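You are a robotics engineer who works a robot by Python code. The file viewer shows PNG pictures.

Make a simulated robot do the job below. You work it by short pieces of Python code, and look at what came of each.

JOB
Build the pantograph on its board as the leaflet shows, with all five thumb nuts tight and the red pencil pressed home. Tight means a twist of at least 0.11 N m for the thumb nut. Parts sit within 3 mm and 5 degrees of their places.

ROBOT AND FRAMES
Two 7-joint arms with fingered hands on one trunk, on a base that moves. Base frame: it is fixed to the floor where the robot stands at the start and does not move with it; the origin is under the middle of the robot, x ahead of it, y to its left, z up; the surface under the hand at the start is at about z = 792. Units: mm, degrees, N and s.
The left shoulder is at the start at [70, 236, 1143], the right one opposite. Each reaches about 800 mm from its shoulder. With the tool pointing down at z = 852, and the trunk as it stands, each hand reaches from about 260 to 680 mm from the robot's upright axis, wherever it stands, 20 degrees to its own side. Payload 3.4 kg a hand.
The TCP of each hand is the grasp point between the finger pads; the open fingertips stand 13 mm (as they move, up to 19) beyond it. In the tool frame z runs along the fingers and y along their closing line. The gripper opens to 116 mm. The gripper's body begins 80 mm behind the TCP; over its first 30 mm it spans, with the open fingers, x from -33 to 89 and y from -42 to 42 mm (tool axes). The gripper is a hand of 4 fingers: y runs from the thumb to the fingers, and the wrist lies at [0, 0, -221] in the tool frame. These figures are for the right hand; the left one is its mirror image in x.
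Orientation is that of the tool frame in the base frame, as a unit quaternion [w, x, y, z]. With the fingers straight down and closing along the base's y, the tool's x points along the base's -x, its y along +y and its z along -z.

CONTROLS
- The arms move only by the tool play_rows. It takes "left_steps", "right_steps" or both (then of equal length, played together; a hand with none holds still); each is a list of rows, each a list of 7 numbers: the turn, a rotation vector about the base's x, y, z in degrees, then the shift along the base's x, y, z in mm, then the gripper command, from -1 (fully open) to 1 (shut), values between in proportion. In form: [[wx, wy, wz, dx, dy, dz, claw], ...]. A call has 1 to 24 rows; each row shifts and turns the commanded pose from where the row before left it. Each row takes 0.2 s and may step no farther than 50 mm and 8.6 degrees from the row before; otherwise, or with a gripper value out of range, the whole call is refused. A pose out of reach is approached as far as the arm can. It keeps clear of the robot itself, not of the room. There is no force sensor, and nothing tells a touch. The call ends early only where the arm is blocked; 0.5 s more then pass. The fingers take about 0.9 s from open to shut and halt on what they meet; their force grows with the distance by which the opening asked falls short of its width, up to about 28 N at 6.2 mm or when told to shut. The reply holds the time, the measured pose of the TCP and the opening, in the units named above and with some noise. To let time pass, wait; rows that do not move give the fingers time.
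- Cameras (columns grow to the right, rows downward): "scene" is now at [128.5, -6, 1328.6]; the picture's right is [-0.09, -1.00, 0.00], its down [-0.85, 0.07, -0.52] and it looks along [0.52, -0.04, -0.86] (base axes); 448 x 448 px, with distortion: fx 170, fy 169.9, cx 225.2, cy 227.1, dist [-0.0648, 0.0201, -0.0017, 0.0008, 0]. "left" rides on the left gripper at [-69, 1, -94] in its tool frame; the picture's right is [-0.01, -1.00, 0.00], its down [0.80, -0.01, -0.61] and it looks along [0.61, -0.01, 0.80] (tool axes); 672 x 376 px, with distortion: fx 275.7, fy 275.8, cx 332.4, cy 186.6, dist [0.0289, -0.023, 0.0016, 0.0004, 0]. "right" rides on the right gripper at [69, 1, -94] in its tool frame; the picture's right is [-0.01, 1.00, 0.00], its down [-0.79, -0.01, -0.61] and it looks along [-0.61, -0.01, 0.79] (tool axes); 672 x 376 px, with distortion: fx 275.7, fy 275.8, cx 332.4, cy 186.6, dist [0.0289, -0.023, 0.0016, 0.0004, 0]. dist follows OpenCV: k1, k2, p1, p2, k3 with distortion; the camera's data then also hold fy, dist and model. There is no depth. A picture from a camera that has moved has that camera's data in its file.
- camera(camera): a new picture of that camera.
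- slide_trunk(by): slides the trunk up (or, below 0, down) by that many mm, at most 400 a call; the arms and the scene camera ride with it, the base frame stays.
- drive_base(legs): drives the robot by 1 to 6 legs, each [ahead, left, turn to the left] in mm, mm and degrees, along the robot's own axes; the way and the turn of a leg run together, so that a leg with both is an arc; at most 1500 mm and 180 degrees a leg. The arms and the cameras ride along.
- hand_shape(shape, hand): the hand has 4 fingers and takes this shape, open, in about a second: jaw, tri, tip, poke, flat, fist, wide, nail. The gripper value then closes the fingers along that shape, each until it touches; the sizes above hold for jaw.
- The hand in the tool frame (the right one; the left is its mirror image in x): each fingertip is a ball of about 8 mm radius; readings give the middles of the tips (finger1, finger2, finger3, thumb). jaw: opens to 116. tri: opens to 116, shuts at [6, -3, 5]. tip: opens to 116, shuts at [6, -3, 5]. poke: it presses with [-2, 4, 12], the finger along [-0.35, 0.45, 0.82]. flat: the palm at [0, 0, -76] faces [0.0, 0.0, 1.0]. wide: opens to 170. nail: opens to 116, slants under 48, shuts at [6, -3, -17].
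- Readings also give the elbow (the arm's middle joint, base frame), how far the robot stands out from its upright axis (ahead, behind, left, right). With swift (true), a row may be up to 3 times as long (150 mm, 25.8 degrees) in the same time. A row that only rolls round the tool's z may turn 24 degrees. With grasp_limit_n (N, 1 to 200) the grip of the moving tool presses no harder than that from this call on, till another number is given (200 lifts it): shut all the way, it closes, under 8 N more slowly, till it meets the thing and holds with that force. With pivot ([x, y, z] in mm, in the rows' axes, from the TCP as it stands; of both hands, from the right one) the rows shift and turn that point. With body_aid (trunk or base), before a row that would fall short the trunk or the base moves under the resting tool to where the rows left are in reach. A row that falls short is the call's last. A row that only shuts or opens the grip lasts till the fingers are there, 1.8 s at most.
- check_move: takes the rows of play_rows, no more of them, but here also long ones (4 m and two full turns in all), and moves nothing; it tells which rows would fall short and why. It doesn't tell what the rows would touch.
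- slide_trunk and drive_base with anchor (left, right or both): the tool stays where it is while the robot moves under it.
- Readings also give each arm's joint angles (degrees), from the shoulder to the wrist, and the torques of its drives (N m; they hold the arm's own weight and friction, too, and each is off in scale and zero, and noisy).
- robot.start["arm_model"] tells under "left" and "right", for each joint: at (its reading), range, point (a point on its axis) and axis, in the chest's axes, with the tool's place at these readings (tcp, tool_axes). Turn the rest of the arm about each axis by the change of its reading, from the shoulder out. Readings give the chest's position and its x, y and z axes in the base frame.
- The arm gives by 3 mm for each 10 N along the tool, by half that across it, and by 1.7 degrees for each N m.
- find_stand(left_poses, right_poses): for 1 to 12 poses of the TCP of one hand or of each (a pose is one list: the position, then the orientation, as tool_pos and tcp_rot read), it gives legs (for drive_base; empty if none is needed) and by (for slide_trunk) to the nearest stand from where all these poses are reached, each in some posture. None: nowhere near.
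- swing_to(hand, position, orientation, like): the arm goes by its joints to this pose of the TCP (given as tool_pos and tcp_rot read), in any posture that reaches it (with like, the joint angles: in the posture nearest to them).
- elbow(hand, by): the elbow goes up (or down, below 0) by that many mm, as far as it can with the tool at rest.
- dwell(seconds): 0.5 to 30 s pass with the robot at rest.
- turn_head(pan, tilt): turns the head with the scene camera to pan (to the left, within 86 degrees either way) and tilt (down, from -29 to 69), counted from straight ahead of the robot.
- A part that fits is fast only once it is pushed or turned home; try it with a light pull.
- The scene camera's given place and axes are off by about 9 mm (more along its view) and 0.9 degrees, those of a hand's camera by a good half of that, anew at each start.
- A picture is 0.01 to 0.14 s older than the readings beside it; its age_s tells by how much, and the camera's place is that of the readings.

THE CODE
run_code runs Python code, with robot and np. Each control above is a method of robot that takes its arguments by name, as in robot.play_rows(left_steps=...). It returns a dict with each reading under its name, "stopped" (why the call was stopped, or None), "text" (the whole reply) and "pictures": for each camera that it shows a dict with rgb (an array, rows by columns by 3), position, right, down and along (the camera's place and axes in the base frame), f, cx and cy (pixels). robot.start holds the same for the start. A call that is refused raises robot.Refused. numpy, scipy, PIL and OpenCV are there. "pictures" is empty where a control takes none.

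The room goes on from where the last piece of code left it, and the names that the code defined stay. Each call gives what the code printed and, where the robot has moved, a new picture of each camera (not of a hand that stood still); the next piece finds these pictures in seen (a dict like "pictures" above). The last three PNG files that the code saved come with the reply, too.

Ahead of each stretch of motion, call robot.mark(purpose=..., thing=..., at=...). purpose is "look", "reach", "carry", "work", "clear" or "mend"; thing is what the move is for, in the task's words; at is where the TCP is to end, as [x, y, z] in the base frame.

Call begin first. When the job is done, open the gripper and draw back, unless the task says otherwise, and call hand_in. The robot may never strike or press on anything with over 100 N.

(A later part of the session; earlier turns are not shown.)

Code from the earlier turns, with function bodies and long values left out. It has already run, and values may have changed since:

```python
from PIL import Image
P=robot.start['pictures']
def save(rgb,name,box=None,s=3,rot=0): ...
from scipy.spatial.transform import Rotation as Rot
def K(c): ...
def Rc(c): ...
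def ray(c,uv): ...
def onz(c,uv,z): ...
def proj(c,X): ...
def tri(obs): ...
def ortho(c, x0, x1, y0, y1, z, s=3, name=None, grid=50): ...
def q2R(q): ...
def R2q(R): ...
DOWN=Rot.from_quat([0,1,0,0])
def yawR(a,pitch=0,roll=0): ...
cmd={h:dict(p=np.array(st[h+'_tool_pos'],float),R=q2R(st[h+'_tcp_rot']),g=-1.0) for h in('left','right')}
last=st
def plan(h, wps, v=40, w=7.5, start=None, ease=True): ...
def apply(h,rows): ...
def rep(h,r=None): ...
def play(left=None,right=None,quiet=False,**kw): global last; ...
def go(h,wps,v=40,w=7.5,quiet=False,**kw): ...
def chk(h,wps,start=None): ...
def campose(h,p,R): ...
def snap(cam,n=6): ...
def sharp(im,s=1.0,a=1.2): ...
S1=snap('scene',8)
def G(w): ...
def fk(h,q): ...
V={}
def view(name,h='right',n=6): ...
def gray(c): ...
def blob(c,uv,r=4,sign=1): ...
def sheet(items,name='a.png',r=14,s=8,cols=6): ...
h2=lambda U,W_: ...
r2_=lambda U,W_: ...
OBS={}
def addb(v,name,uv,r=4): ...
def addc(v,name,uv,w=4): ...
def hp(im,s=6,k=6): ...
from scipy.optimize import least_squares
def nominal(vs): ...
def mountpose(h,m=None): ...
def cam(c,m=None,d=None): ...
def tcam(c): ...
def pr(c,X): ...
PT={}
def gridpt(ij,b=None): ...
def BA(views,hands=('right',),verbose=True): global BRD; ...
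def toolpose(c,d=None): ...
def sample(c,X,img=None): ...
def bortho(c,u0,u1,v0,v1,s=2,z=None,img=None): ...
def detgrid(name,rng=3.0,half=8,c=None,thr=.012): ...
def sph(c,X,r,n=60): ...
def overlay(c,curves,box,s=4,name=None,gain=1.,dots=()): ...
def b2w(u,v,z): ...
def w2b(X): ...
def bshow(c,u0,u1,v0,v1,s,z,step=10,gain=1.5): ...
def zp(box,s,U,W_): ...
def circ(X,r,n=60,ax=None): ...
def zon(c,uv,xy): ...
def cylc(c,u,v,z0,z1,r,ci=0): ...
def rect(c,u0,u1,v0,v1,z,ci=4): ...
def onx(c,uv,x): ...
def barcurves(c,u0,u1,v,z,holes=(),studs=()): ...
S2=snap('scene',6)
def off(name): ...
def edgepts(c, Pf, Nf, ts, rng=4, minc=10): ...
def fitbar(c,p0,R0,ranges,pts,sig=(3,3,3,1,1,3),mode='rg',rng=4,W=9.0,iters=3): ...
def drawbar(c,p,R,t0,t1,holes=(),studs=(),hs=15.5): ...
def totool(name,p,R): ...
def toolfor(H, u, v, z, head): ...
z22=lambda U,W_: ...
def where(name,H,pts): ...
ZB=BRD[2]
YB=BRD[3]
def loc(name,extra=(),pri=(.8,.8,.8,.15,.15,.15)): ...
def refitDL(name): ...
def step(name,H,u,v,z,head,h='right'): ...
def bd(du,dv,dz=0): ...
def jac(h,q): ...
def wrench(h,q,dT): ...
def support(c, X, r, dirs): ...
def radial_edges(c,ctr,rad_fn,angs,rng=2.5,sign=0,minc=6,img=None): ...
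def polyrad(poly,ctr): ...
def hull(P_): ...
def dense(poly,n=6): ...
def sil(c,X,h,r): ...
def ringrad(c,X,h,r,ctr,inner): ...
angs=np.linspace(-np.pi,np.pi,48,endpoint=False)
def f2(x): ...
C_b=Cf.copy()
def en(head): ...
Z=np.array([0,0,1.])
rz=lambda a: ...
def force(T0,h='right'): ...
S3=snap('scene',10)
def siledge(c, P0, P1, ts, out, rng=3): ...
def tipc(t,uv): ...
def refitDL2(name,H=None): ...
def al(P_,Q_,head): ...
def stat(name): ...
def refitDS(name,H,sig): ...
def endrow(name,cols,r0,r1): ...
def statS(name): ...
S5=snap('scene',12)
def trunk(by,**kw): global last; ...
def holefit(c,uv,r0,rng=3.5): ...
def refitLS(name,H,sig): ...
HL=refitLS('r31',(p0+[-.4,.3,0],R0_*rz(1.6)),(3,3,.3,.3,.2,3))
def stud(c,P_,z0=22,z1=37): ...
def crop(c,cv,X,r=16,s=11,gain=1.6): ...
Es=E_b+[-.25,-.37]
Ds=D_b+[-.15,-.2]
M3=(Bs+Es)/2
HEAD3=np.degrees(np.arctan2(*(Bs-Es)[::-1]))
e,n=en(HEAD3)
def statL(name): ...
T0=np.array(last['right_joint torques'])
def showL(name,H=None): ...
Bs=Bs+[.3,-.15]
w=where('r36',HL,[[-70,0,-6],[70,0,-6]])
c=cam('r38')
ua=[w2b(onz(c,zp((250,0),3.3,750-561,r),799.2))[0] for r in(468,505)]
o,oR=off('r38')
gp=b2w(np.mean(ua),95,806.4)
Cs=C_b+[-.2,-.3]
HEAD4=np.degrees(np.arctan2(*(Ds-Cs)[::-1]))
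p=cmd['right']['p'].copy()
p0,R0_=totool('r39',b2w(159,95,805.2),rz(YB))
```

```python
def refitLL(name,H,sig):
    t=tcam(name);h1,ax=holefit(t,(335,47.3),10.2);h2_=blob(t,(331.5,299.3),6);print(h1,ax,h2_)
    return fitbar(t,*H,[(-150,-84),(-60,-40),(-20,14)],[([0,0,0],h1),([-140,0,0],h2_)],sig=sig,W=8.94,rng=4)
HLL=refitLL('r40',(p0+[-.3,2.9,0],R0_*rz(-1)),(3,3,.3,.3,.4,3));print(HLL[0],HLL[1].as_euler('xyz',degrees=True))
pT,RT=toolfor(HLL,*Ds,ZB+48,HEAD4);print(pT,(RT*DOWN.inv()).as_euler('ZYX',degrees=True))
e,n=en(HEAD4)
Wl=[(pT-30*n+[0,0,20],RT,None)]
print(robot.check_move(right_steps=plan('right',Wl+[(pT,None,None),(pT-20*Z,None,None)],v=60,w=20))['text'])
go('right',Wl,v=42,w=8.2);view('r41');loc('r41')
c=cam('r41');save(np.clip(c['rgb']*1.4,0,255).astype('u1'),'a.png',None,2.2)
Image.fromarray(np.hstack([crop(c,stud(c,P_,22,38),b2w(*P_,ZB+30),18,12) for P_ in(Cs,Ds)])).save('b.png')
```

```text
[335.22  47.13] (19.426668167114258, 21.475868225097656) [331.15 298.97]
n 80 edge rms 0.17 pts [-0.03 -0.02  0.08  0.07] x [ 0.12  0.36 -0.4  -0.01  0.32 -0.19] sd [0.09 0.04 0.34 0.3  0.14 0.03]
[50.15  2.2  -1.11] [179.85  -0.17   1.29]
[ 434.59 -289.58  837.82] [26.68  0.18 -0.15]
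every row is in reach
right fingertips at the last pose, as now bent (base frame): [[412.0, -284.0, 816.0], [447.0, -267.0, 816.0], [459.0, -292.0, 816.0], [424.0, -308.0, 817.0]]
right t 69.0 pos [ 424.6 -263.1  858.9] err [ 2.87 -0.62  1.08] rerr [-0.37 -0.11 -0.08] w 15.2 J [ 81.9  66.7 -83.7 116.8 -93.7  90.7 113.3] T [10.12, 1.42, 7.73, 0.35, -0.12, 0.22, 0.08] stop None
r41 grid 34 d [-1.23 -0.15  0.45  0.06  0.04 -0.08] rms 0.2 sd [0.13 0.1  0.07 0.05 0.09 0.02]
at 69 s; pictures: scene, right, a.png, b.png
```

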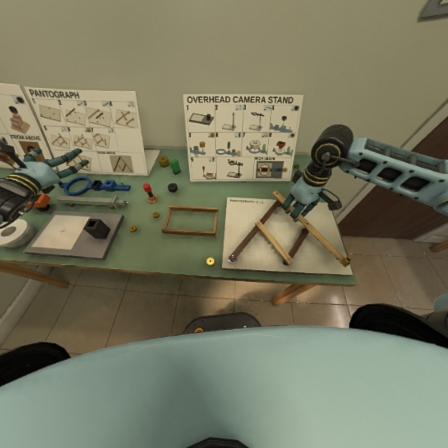

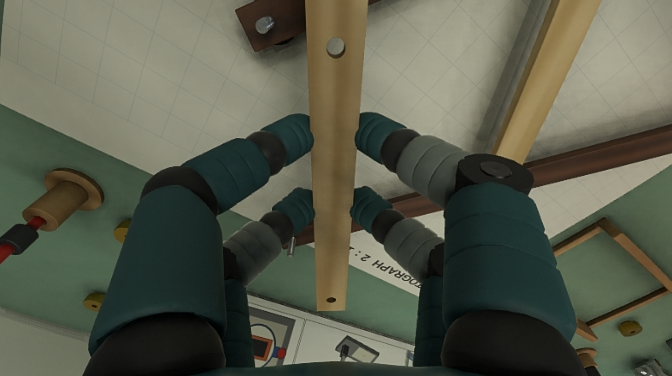

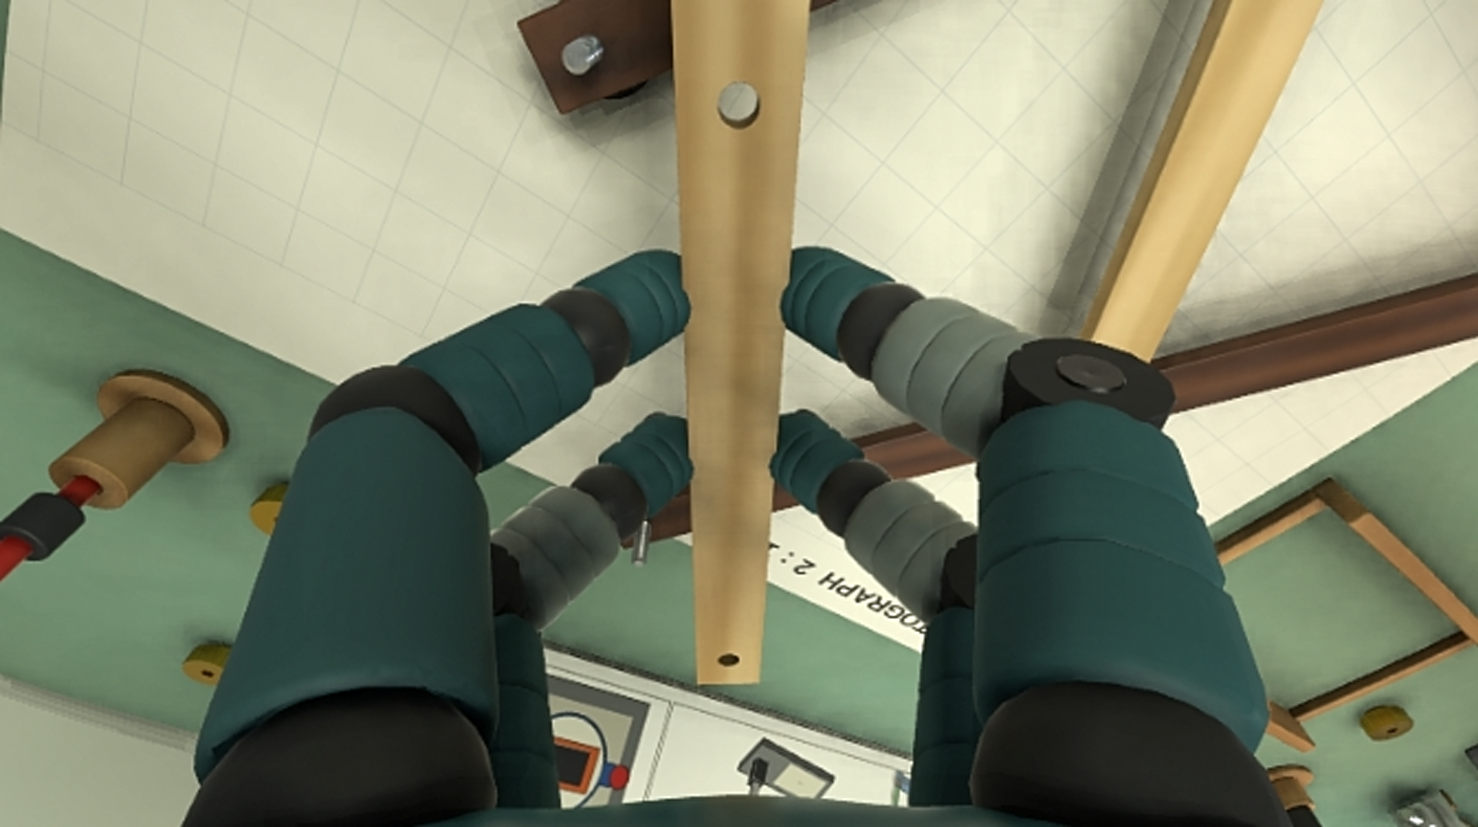

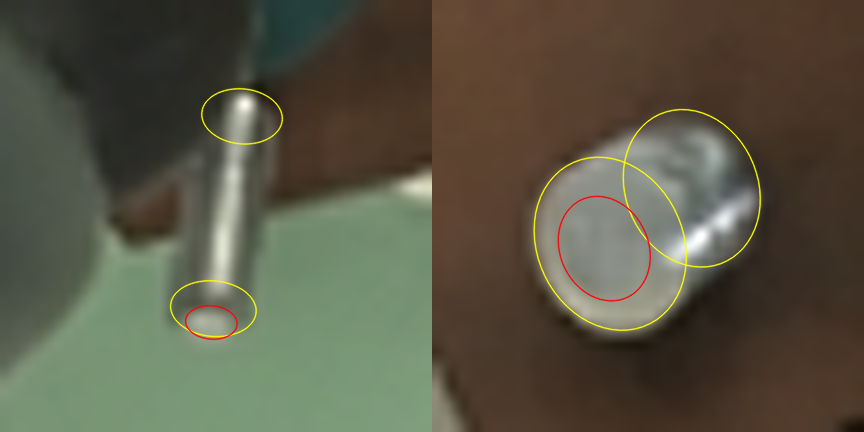

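```python
HLL=refitLL('r41',HLL,(1,1,.2,.3,.4,1))
w_=step('r41',HLL,*Ds,ZB+46.5,HEAD4)
go('right',[(w_[0]-4*n+[0,0,8],w_[1],None,16),(w_[0],w_[1],None,5)]);view('r42');loc('r42');T0=np.array(last['right_joint torques'])
def showLL(name):
    w=where(name,HLL,[[-140,0,-6],[0,0,-6]]);print('C hole',al(w[0],Cs,HEAD4),'D hole',al(w[1],Ds,HEAD4))
    c=cam(name);t=tcam(name);cv=drawbar(t,*HLL,-152,20,[-140,0])+stud(c,Cs,22,38)+stud(c,Ds,22,38)
    Image.fromarray(np.hstack([overlay(c,cv,(305,18,365,78),10,gain=1.5),overlay(c,cv,(302,270,362,330),10,gain=1.5)])).save('a.png');return w
showLL('r42');
```

```text
[335.32  47.34] (19.659788131713867, 21.48989486694336) [330.69 299.56]
n 80 edge rms 0.15 pts [ 0.03 -0.02  0.    0.06] x [-0.06  0.05  0.03 -0.    0.15 -0.15] sd [0.08 0.04 0.18 0.3  0.1  0.03]
right t 70.4 pos [ 434.4 -289.   835.5] err [1.64 0.26 1.32] rerr [ 0.01 -0.29 -0.47] w 15.0 J [ 79.2  68.6 -84.6 112.6 -95.4  87.  107.3] T [9.51, 2.89, 7.79, 0.09, -0.01, -0.02, 0.01] stop None
r42 grid 23 d [-0.06  0.11  0.76  0.03 -0.05  0.  ] rms 0.23 sd [0.11 0.08 0.08 0.04 0.11 0.03]
C hole [-0.57 -0.04 41.27] D hole [-0.5  -0.59 40.34]
at 70 s; pictures: scene, right, a.png
```

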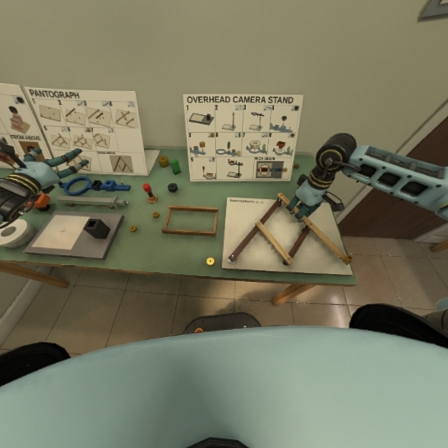

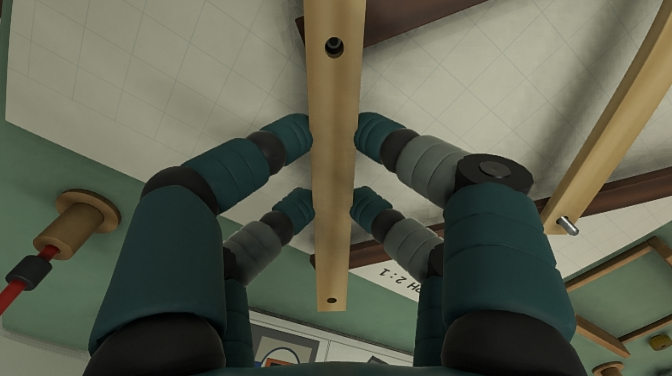

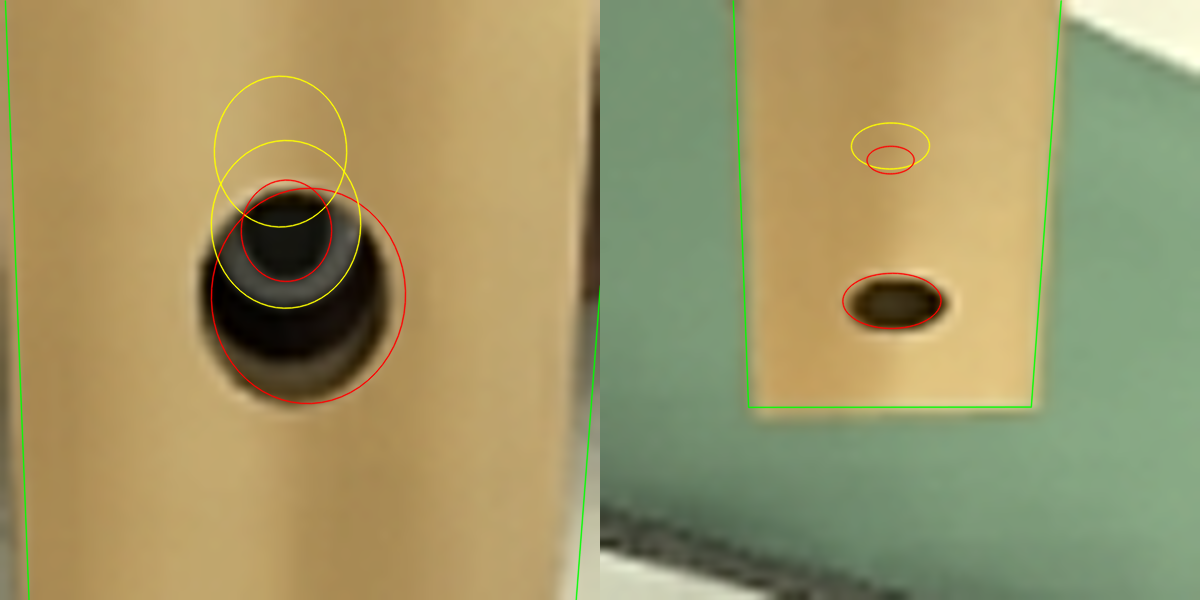

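```python
HLL=refitLL('r42',HLL,(1,1,.2,.3,.4,1));showLL('r42')
p=cmd['right']['p'].copy()
go('right',[(p+.5*e+.2*n-3*Z,None,None),(p+.5*e+.2*n-11*Z,None,None)],v=3);view('r43');loc('r43');force(T0);showLL('r43');
```

```text
[333.89  47.27] (18.960697174072266, 21.385408401489258) [331.18 300.  ]
n 78 edge rms 0.22 pts [-0.08 -0.02  0.    0.08] x [ 0.02 -0.47  0.02  0.    0.13  0.32] sd [0.08 0.04 0.18 0.3  0.1  0.03]
C hole [-0.57 -0.34 41.58] D hole [-0.5  -0.11 40.32]
right t 71.6 pos [ 435.6 -288.8  826.1] err [3.21 0.86 2.92] rerr [ 0.01 -0.29 -0.47] w 15.0 J [ 78.1  68.4 -85.2 112.4 -96.4  85.7 107.5] T [9.07, 1.81, 7.47, 0.79, -0.04, -0.06, 0.1] stop None
r43 grid 23 d [-0.37 -0.15 -0.17  0.01  0.04  0.05] rms 0.24 sd [0.09 0.07 0.07 0.04 0.1  0.03]
F along,lat,z 1.1 3.0 1.2 M [0.69 0.13 0.09]
C hole [-0.59 -0.74 31.27] D hole [-0.52 -0.64 30.  ]
at 72 s; pictures: scene, right, a.png
```

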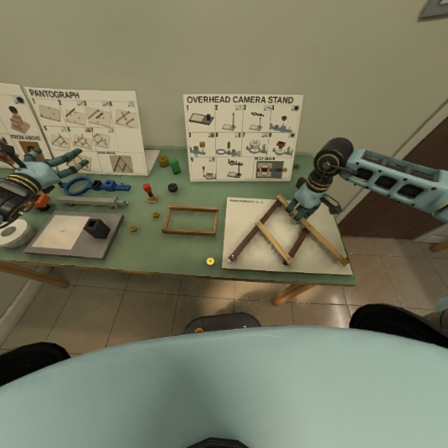

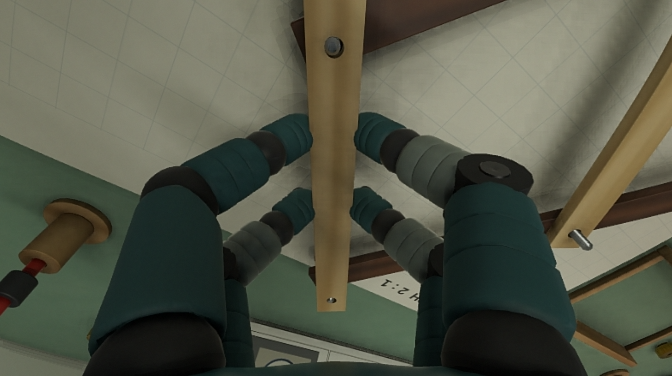

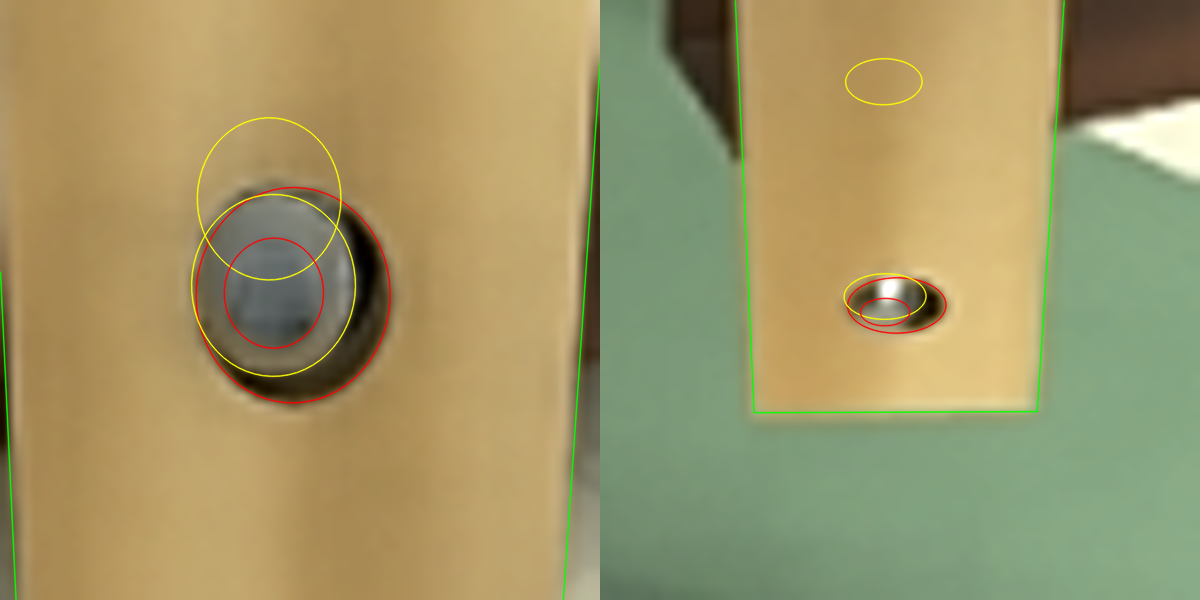

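```python
p=cmd['right']['p'].copy()
go('right',[(p+.3*e+.3*n-10*Z,None,None)],v=3.4);view('r44');loc('r44');force(T0);w=showLL('r44')
if abs(w[0][2]-ZB-22)<1.5 and abs(w[1][2]-ZB-22)<1.5:
    robot.mark(purpose='clear',thing='light long bar',at=(cmd['right']['p']+40*Z).tolist())
    go('right',[(cmd['right']['p']+.6*Z,None,G(28))]);view('r45');loc('r45');showLL('r45')
```

```text
right t 72.6 pos [ 433.8 -288.4  817.4] err [1.55 1.66 4.22] rerr [ 0.01 -0.29 -0.47] w 15.1 J [ 77.1  68.1 -85.6 111.9 -97.3  84.6 107.4] T [7.11, 0.82, 5.53, 0.51, 0.43, -0.24, 0.01] stop None
r44 grid 23 d [-0.28 -0.08  0.09  0.01 -0.05 -0.  ] rms 0.27 sd [0.07 0.07 0.06 0.04 0.09 0.02]
F along,lat,z 4.3 3.1 7.1 M [ 0.55 -0.71  0.  ]
C hole [-0.41 -0.76 22.85] D hole [-0.34 -0.64 21.69]
right t 73.6 pos [ 433.9 -289.7  814.6] err [1.65 0.36 0.82] rerr [ 0.01 -0.29 -0.47] w 28.9 J [ 76.9  68.1 -85.7 112.  -97.5  84.4 107.4] T [10.07, 3.63, 7.94, 0.25, 0.01, 0.08, 0.0] stop None
r45 grid 18 d [ 0.46  0.31  0.18 -0.02  0.01 -0.02] rms 0.27 sd [0.07 0.07 0.07 0.05 0.1  0.03]
C hole [-0.39 -0.77 20.53] D hole [-0.32 -0.6  19.33]
at 74 s; pictures: scene, right, a.png
```

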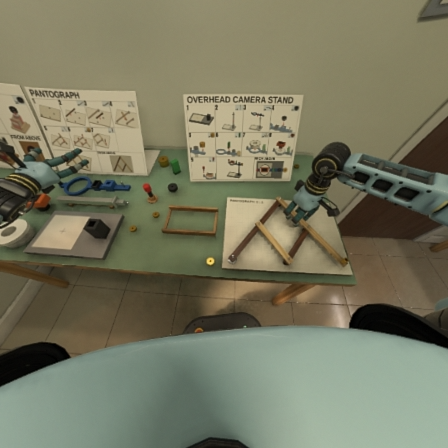

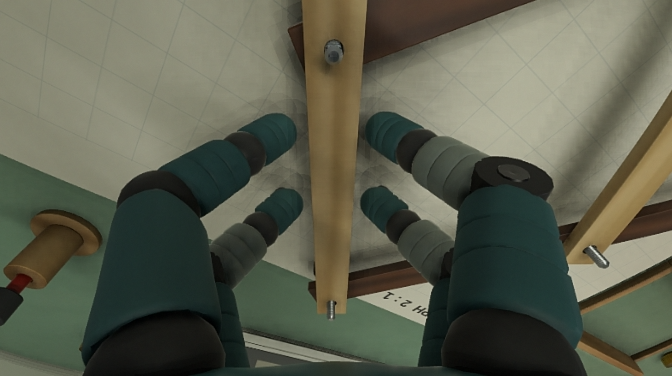

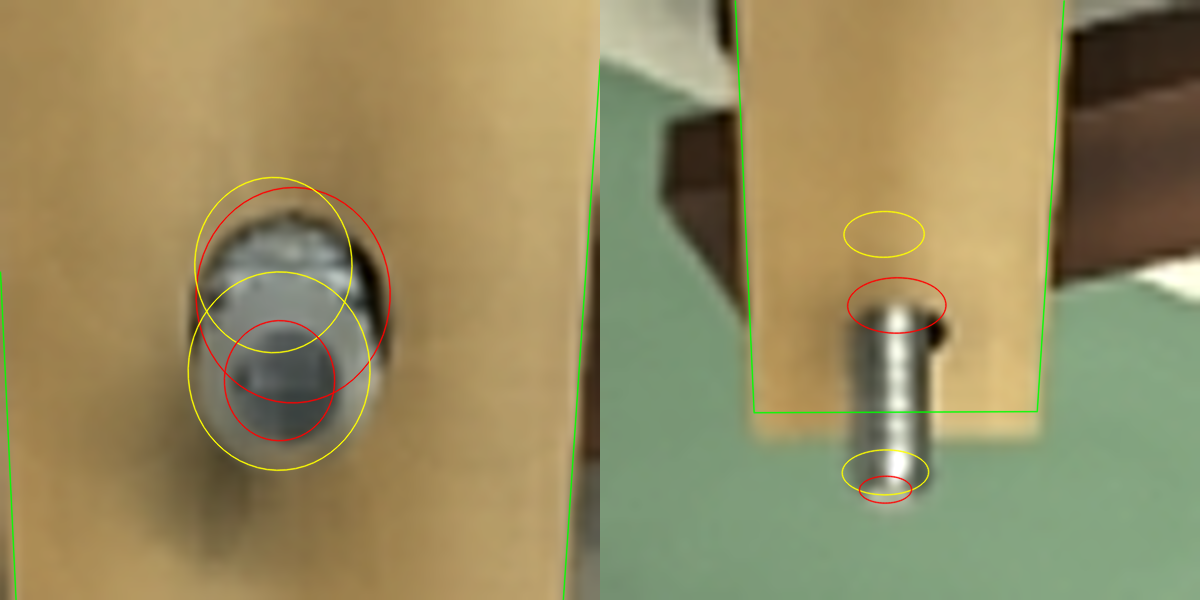

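```python
c=cam('r41');N5=onz(c,blob(c,z22(207,673),3),791.1);print('N5',N5)
c0=cam('r0');N4=onz(c0,OBS[('r0','N4')],791.1);print('N4',N4)
# nut size
DAT=[]
for k,X in(('r32',PT['N3']),('r7',PT['N2']),('r31',PT['N2']),('r9',PT['N3']),('r4',PT['N2']),('r4',PT['N1'])):
    c=cam(k);B0=np.r_[X[:2],781.1];ctr=pr(c,B0+[0,0,5])[0];im=c['rgb'].astype('f4')
    DAT.append((c,B0,ctr,radial_edges(c,ctr,ringrad(c,B0,10,11,ctr,0),angs,3.5,-1,1.5,img=im[...,0]-im[...,2])))
def f(x): return np.concatenate([ringrad(c,B0+[0,0,x[0]],x[1]-x[0],x[2],ctr,0)(np.arctan2(*(e_-ctr).T[::-1]))-np.hypot(*(e_-ctr).T) for c,B0,ctr,e_ in DAT])
s=least_squares(f,[0.1,10,11],diff_step=1e-3,loss='soft_l1',f_scale=.3);print('nut bottom,top,r',s.x,s.fun.std())
print('leaflet corner',onz(c0,r2_(905,362),781.1),onz(c0,r2_(440,337),781.1))
Image.fromarray(np.hstack([overlay(V[k],[],(0,150,150,376),4.5,gain=1.8) for k in('r41','r42')])).save('a.png')
S6=snap('scene',12);save(sharp(S6['rgb']),'b.png',(170,85,360,215),7)
```

```text
N5 [ 730.1  -399.38  791.1 ]
N4 [ 596.75 -371.03  791.1 ]
nut bottom,top,r [ 1.14  9.96 11.22] 0.518989939181242
leaflet corner [ 641.67 -341.9   781.1 ] [678.64  70.08 781.1 ]
at 74 s; pictures: a.png, b.png
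```

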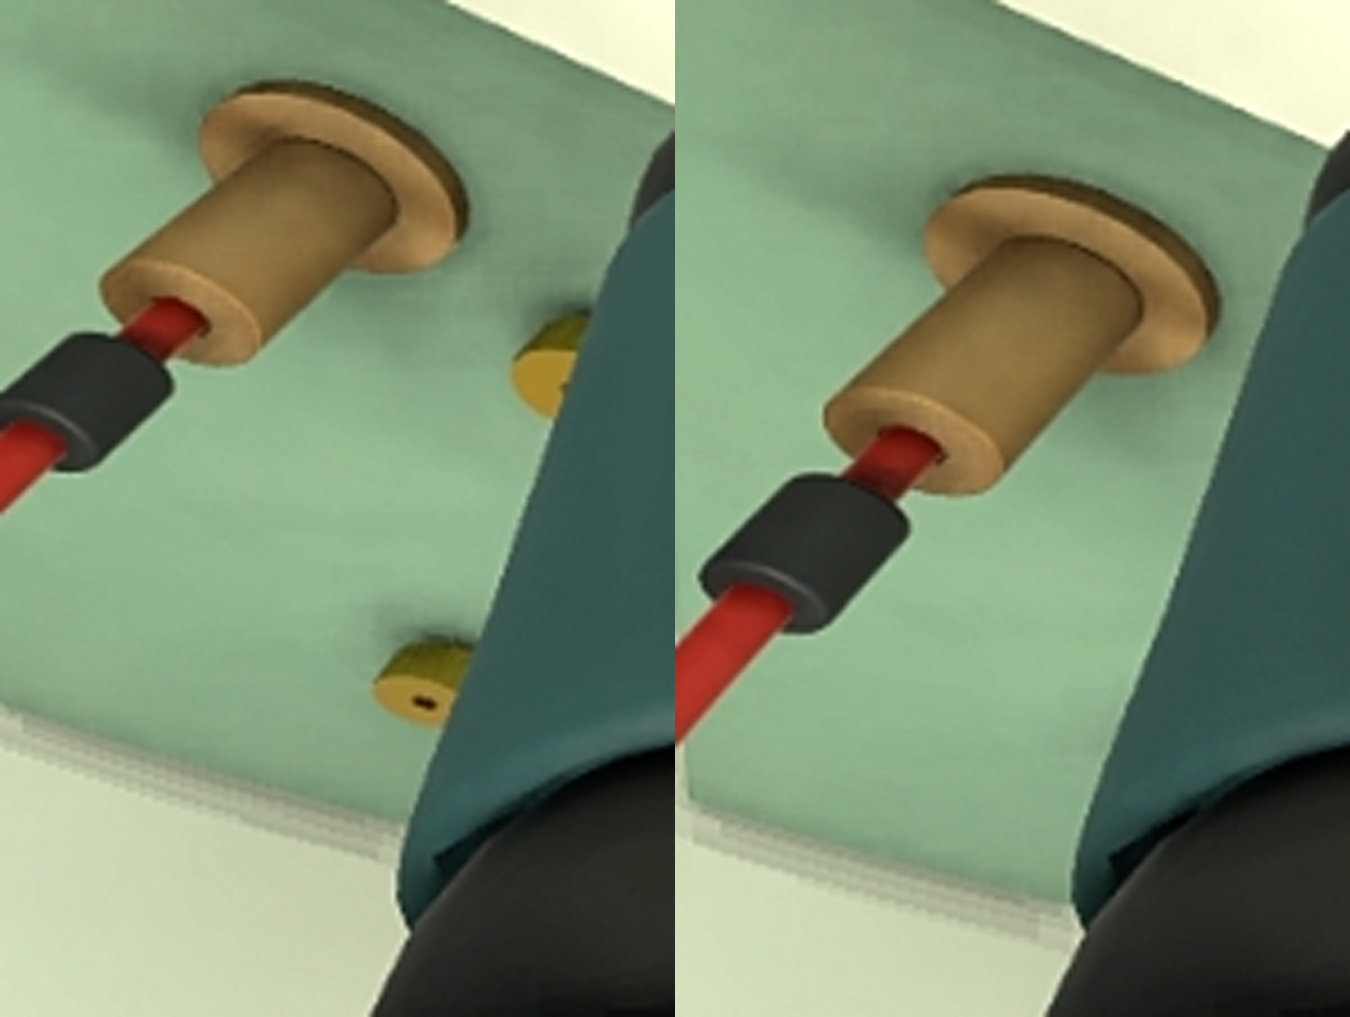

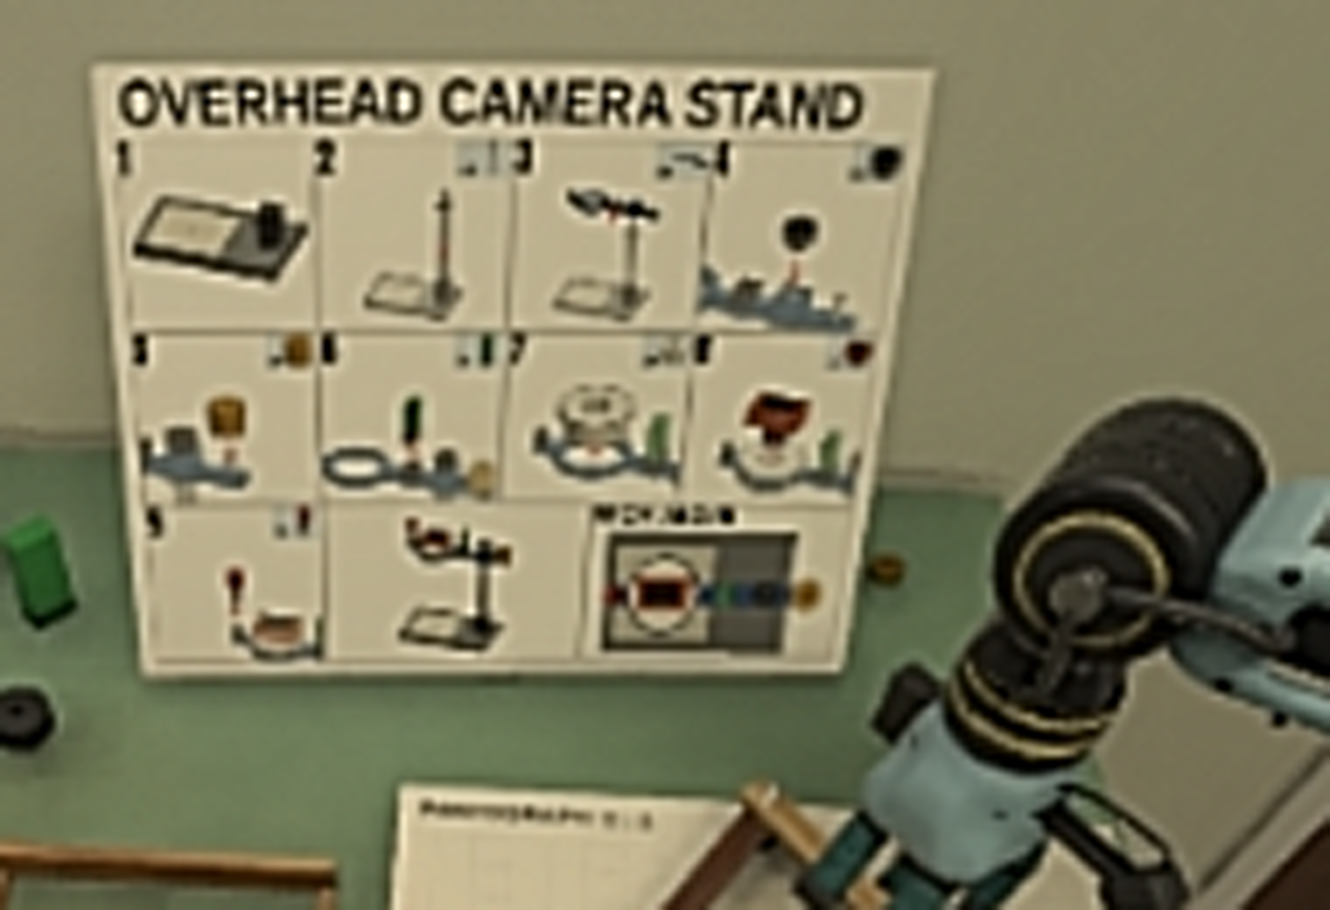

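```python
bx=(0,150);c41,c42,c43,c45=cam('r41'),cam('r42'),cam('r43'),cam('r45')
Xh,er=tri([(c41,zp(bx,4.5,181,312)),(c42,zp(bx,4.5,913-675,441))]);print('holder top',Xh,er)
print('base',onz(c41,zp(bx,4.5,328,183),785),onz(c42,zp(bx,4.5,1066-675,280),785))
print('collar top',zon(c42,zp(bx,4.5,762-675,597),Xh),zon(c41,zp(bx,4.5,45,440),Xh))
# calibrate the head camera on known points
def headfit(S,pairs):
    def mk(x):
        c=dict(S);M=(Rot.from_rotvec(x[3:],degrees=True)*Rot.from_matrix(Rc(S).T)).as_matrix();c['position']=np.array(S['position'])+x[:3];c['right'],c['down'],c['along']=M.T;return c
    s=least_squares(lambda x:np.r_[x/np.array([8,8,8,1,1,1]),((pr(mk(x),np.array([p for p,q in pairs]))-np.array([q for p,q in pairs]))/.3).ravel()],np.zeros(6));print(s.x,(s.fun[6:]*.3).round(1));return mk(s.x)
b2=(120,190);b1=(270,150)
Sc=headfit(S5,[(PT['N1']-[0,0,2],zp(b2,6.6,123,300)),(PT['N2']-[0,0,2],zp(b2,6.6,264,213)),(PT['N3'],zp(b2,6.6,603,506)),(PT['LLnear'],zp(b2,6.6,482,475)),(b2w(271.5,0,ZB),zp(b2,6.6,707,100)),(b2w(-5.5,0,ZB),zp(b2,6.6,675,546)),(N4-[0,0,3],zp(b1,14,372,642)),(N5-[0,0,3],zp(b1,14,325,350))])
print('pencil top',zon(Sc,zp(b1,14,668,485),Xh))
LC=onz(Sc,zp(b1,14,238,552),781.1);print('leaflet corner',LC)
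el=np.array([37,412,0])/413.7
d=ray(Sc,(297.3,111.2));t_=((LC-Sc['position'])@el)/(d@el);print('top right',Sc['position']+t_*d)
d=ray(Sc,zp(b1,14,324,0));t_=((LC-Sc['position'])@el)/(d@el);print('on edge',Sc['position']+t_*d)
print('table far right corner',onz(Sc,zp(b1,14,548,200),781.1),'wall line',onz(Sc,zp(b1,14,320,182),781.1))
PEN=Xh[:2].copy()
ims=[]
for c in(c42,c45):
    ims.append(overlay(c,[(pr(c,circ(np.r_[PEN,z],r)),i) for z,r,i in((781.1,20,0),(785,20,0),(785,11,1),(Xh[2],11,1),(Xh[2]+9,7.5,2),(Xh[2]+24,7.5,2),(Xh[2]+24,3.5,3))],(0,170,140,340),5,gain=1.7))
Image.fromarray(np.hstack(ims)).save('a.png')
```

```text
holder top [ 569.41 -414.91  815.56] [array([-0.2,  0.1]), array([ 0.3, -0.1])]
base [ 567.58 -414.21  785.  ] [ 567.18 -414.61  785.  ]
collar top [ 569.3  -415.15  840.7 ] [ 569.78 -414.3   840.57]
[ 1.16 -1.68 -5.21 -0.71 -0.96 -1.04] [ 0.   0.   0.1 -0.4  0.1 -0.1  0.1  0.  -0.   0.5 -0.2  0.1  0.1 -0.  -0.1 -0.3]
pencil top [ 569.85 -414.44  875.97]
leaflet corner [ 644.3  -344.44  781.1 ]
top right [ 807.43 -359.09 1032.5 ]
on edge [ 727.84 -351.94  921.69]
table far right corner [ 809.67 -515.25  781.1 ] wall line [ 825.35 -432.61  781.1 ]
at 74 s; pictures: a.png
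```

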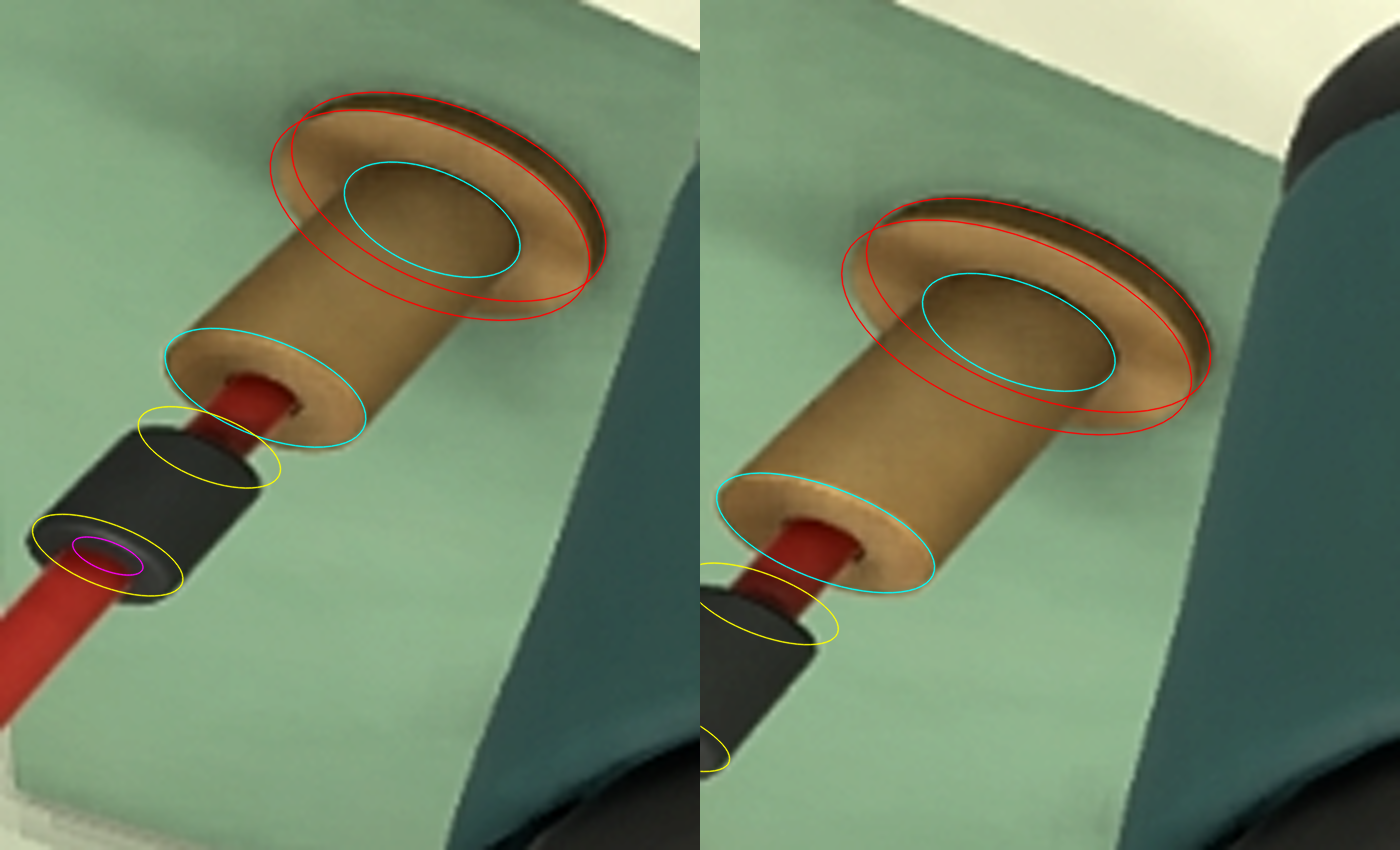

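```python
def headcal(S,ref=Sc,raw=S5):
    D=Rot.from_matrix(Rc(ref).T)*Rot.from_matrix(Rc(raw).T).inv();c=dict(S);M=(D*Rot.from_matrix(Rc(S).T)).as_matrix();c['position']=np.array(S['position'])+ref['position']-raw['position'];c['right'],c['down'],c['along']=M.T;return c
def toolframe(c,name):
    tp,tR=toolpose(V[name]);o=dict(c);o['position']=tR.inv().apply(c['position']-tp)
    for k in('right','down','along'): o[k]=tR.inv().apply(c[k])
    return o
def wire(t):
    cv=[]
    for z,ci in((-80,0),(-123,1),(-160,2),(-221,3)):
        cv.append((pr(t,np.array([[-33,-42,z],[33,-42,z],[33,42,z],[-33,42,z],[-33,-42,z]],float)),ci))
    cv.append((pr(t,np.array([[0,0,0],[0,0,-221.]])),4));cv.append((pr(t,np.array([[-70,0,-100],[-33,0,-100.]])),5));return cv
t6=toolframe(headcal(S6),'r45');t3=toolframe(headcal(S3),'r13');t1=toolframe(headcal(S1),'r0');t2=toolframe(headcal(S2),'r4')
ims=[overlay(t6,wire(t6),(280,135,370,225),8,gain=1.4),overlay(t3,wire(t3),(225,150,315,240),8,gain=1.4)]
i2=[overlay(t1,wire(t1),(235,90,325,180),8,gain=1.4),overlay(t2,wire(t2),(140,140,230,230),8,gain=1.4)]
Image.fromarray(np.vstack([np.hstack(ims),np.hstack(i2)])).save('a.png')
save(sharp(P['scene']['rgb']),'b.png',(20,70,140,180),10)
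```

```text
at 74 s; pictures: a.png, b.png
```

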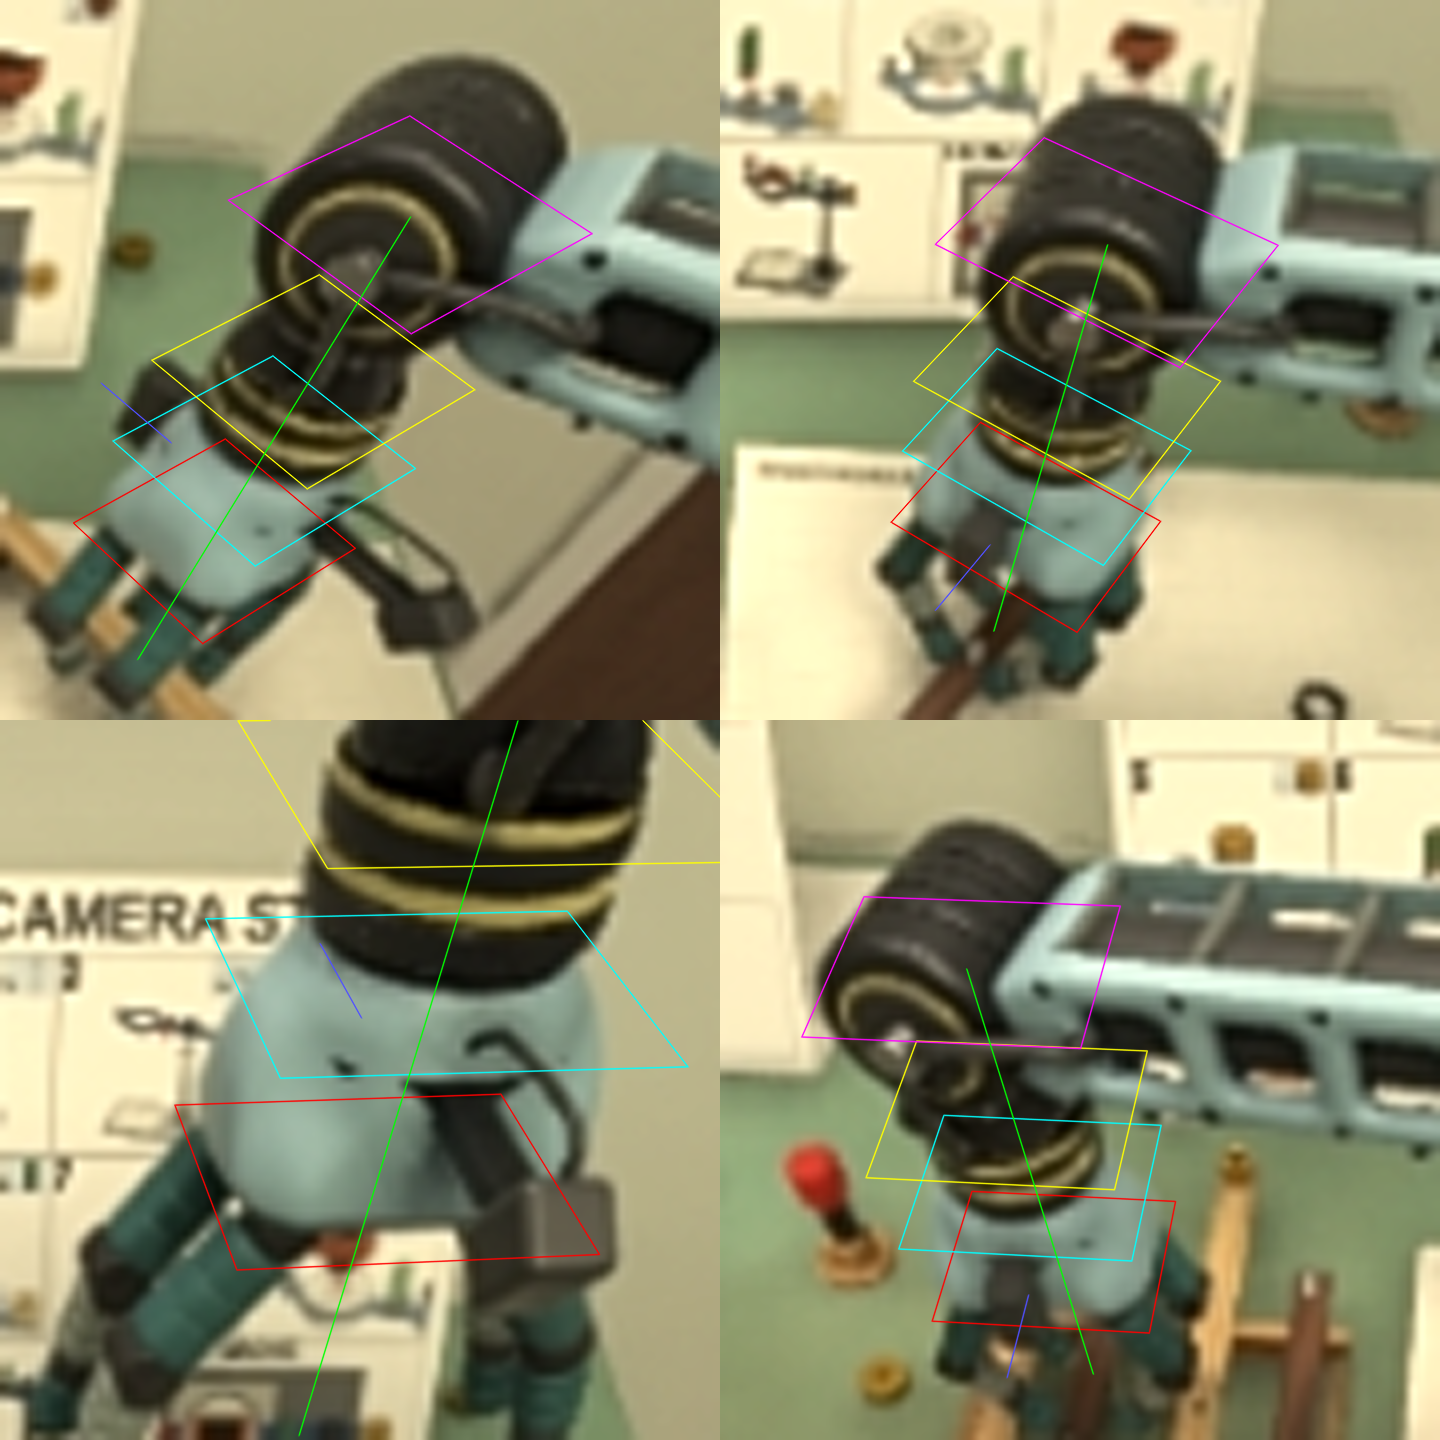

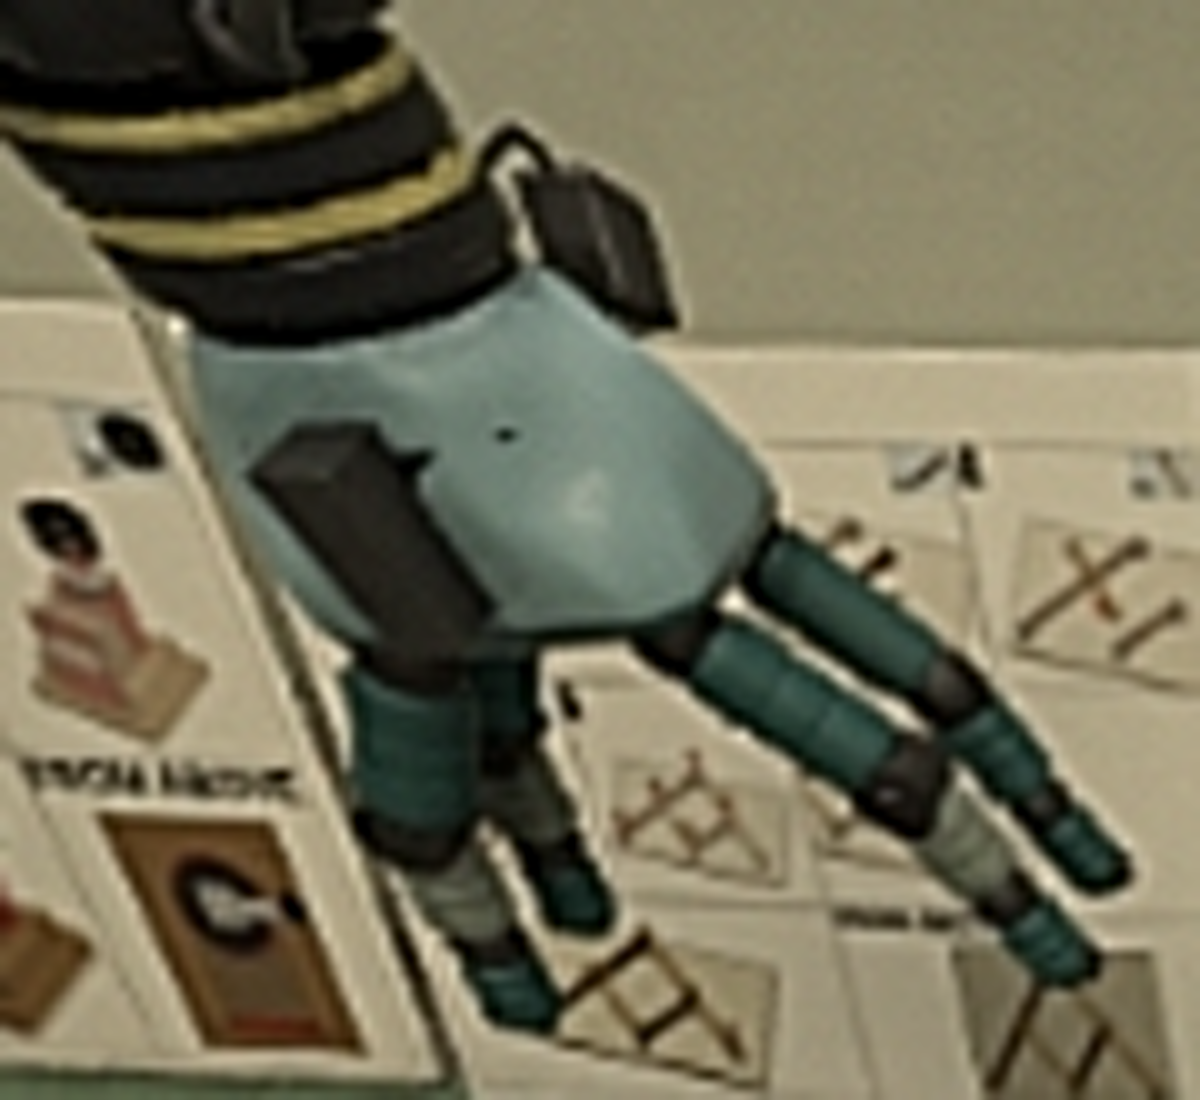

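```python
p=cmd['right']['p'].copy()
go('right',[(p+35*Z,None,None),(p+[12,-5,75],None,None)],v=36,quiet=True);view('r46');loc('r46')
robot.mark(purpose='reach',thing='thumb nut',at=[float(N4[0]),float(N4[1]),794.])
def shape(h,s):
    global last
    last=robot.hand_shape(shape=s,hand=h);cmd[h]['g']=-1.;print(last[h+'_shape'],last[h+'_gripper_width'],last[h+'_fingertips'])
shape('right','tri')
Wl=[([520,-330,915],yawR(130),G(60)),([N4[0],N4[1],905],yawR(238),G(36))]
r=robot.check_move(right_steps=plan('right',Wl+[([N4[0],N4[1],794],None,None)],v=60,w=20));print(r['text'])
c=cam('r46');overlay(c,drawbar(c,b2w(*Ds,ZB+28),rz(YB+HEAD4),-152,30,[-140,0]),(250,0,420,376),3.3,'a.png',gain=1.4);
```

```text
r46 grid 40 d [ 0.18  0.36  0.3  -0.01 -0.05  0.02] rms 0.21 sd [0.18 0.12 0.12 0.05 0.09 0.02]
tri 115.7 [[19.1, 65.2, 4.2], [-18.4, 64.9, 5.5], [-18.6, -65.0, 5.8], [18.4, -65.6, 4.9]]
every row is in reach
right fingertips at the last pose, as now bent (base frame): [[664.0, -389.0, 791.0], [643.0, -421.0, 791.0], [533.0, -352.0, 791.0], [554.0, -320.0, 791.0]]
at 76 s; pictures: scene, right, a.png
```

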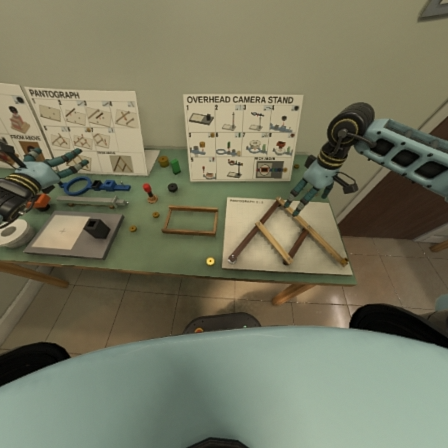

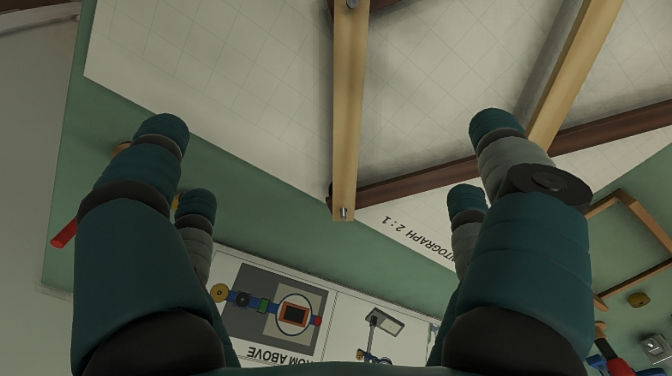

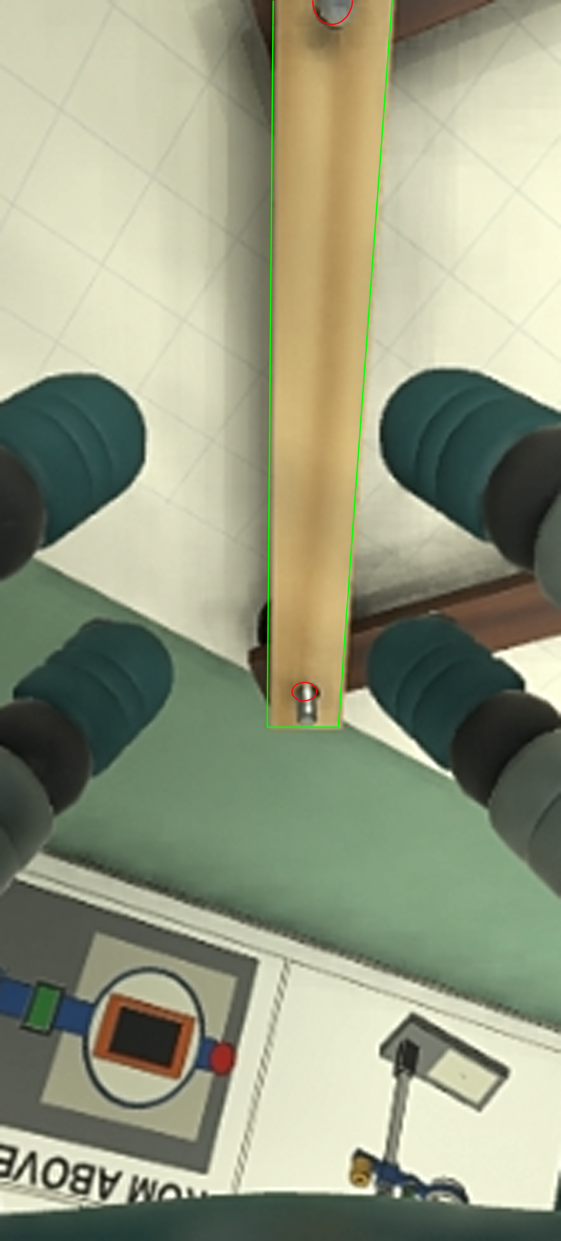

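```python
go('right',[([N4[0],N4[1]+3,900],yawR(130),G(60))][:0]+[([520,-330,905],yawR(130),G(60)),([N4[0],N4[1]+2,900],yawR(238),G(36))],w=8.3);view('r47');loc('r47')
print(last['right_fingertips'])
c=cam('r47');t=tcam('r47')
overlay(c,[(sph(t,np.array(x),8),3) for x in last['right_fingertips']]+[(pr(c,circ(N4,11.2)),0)],(0,0,672,376),2.2,'a.png',gain=1.5);
```

```text
right t 81.9 pos [ 598.9 -369.1  901.7] err [ 2.15 -0.07  1.7 ] rerr [-0.07  0.36 -0.1 ] w 36.6 J [  89.8   41.4  -83.2   51.9  -94.2   95.4 -137.6] T [14.94, 1.5, 5.94, 0.58, -0.11, -0.05, 0.05] stop None
r47 grid 20 d [-0.02  0.66  0.43  0.03 -0.01 -0.05] rms 0.22 sd [0.25 0.29 0.44 0.1  0.07 0.05]
[[19.7, 25.4, 4.9], [-18.9, 26.7, 3.4], [-19.6, -24.9, 5.0], [19.1, -26.2, 4.0]]
at 82 s; pictures: scene, right, a.png
```

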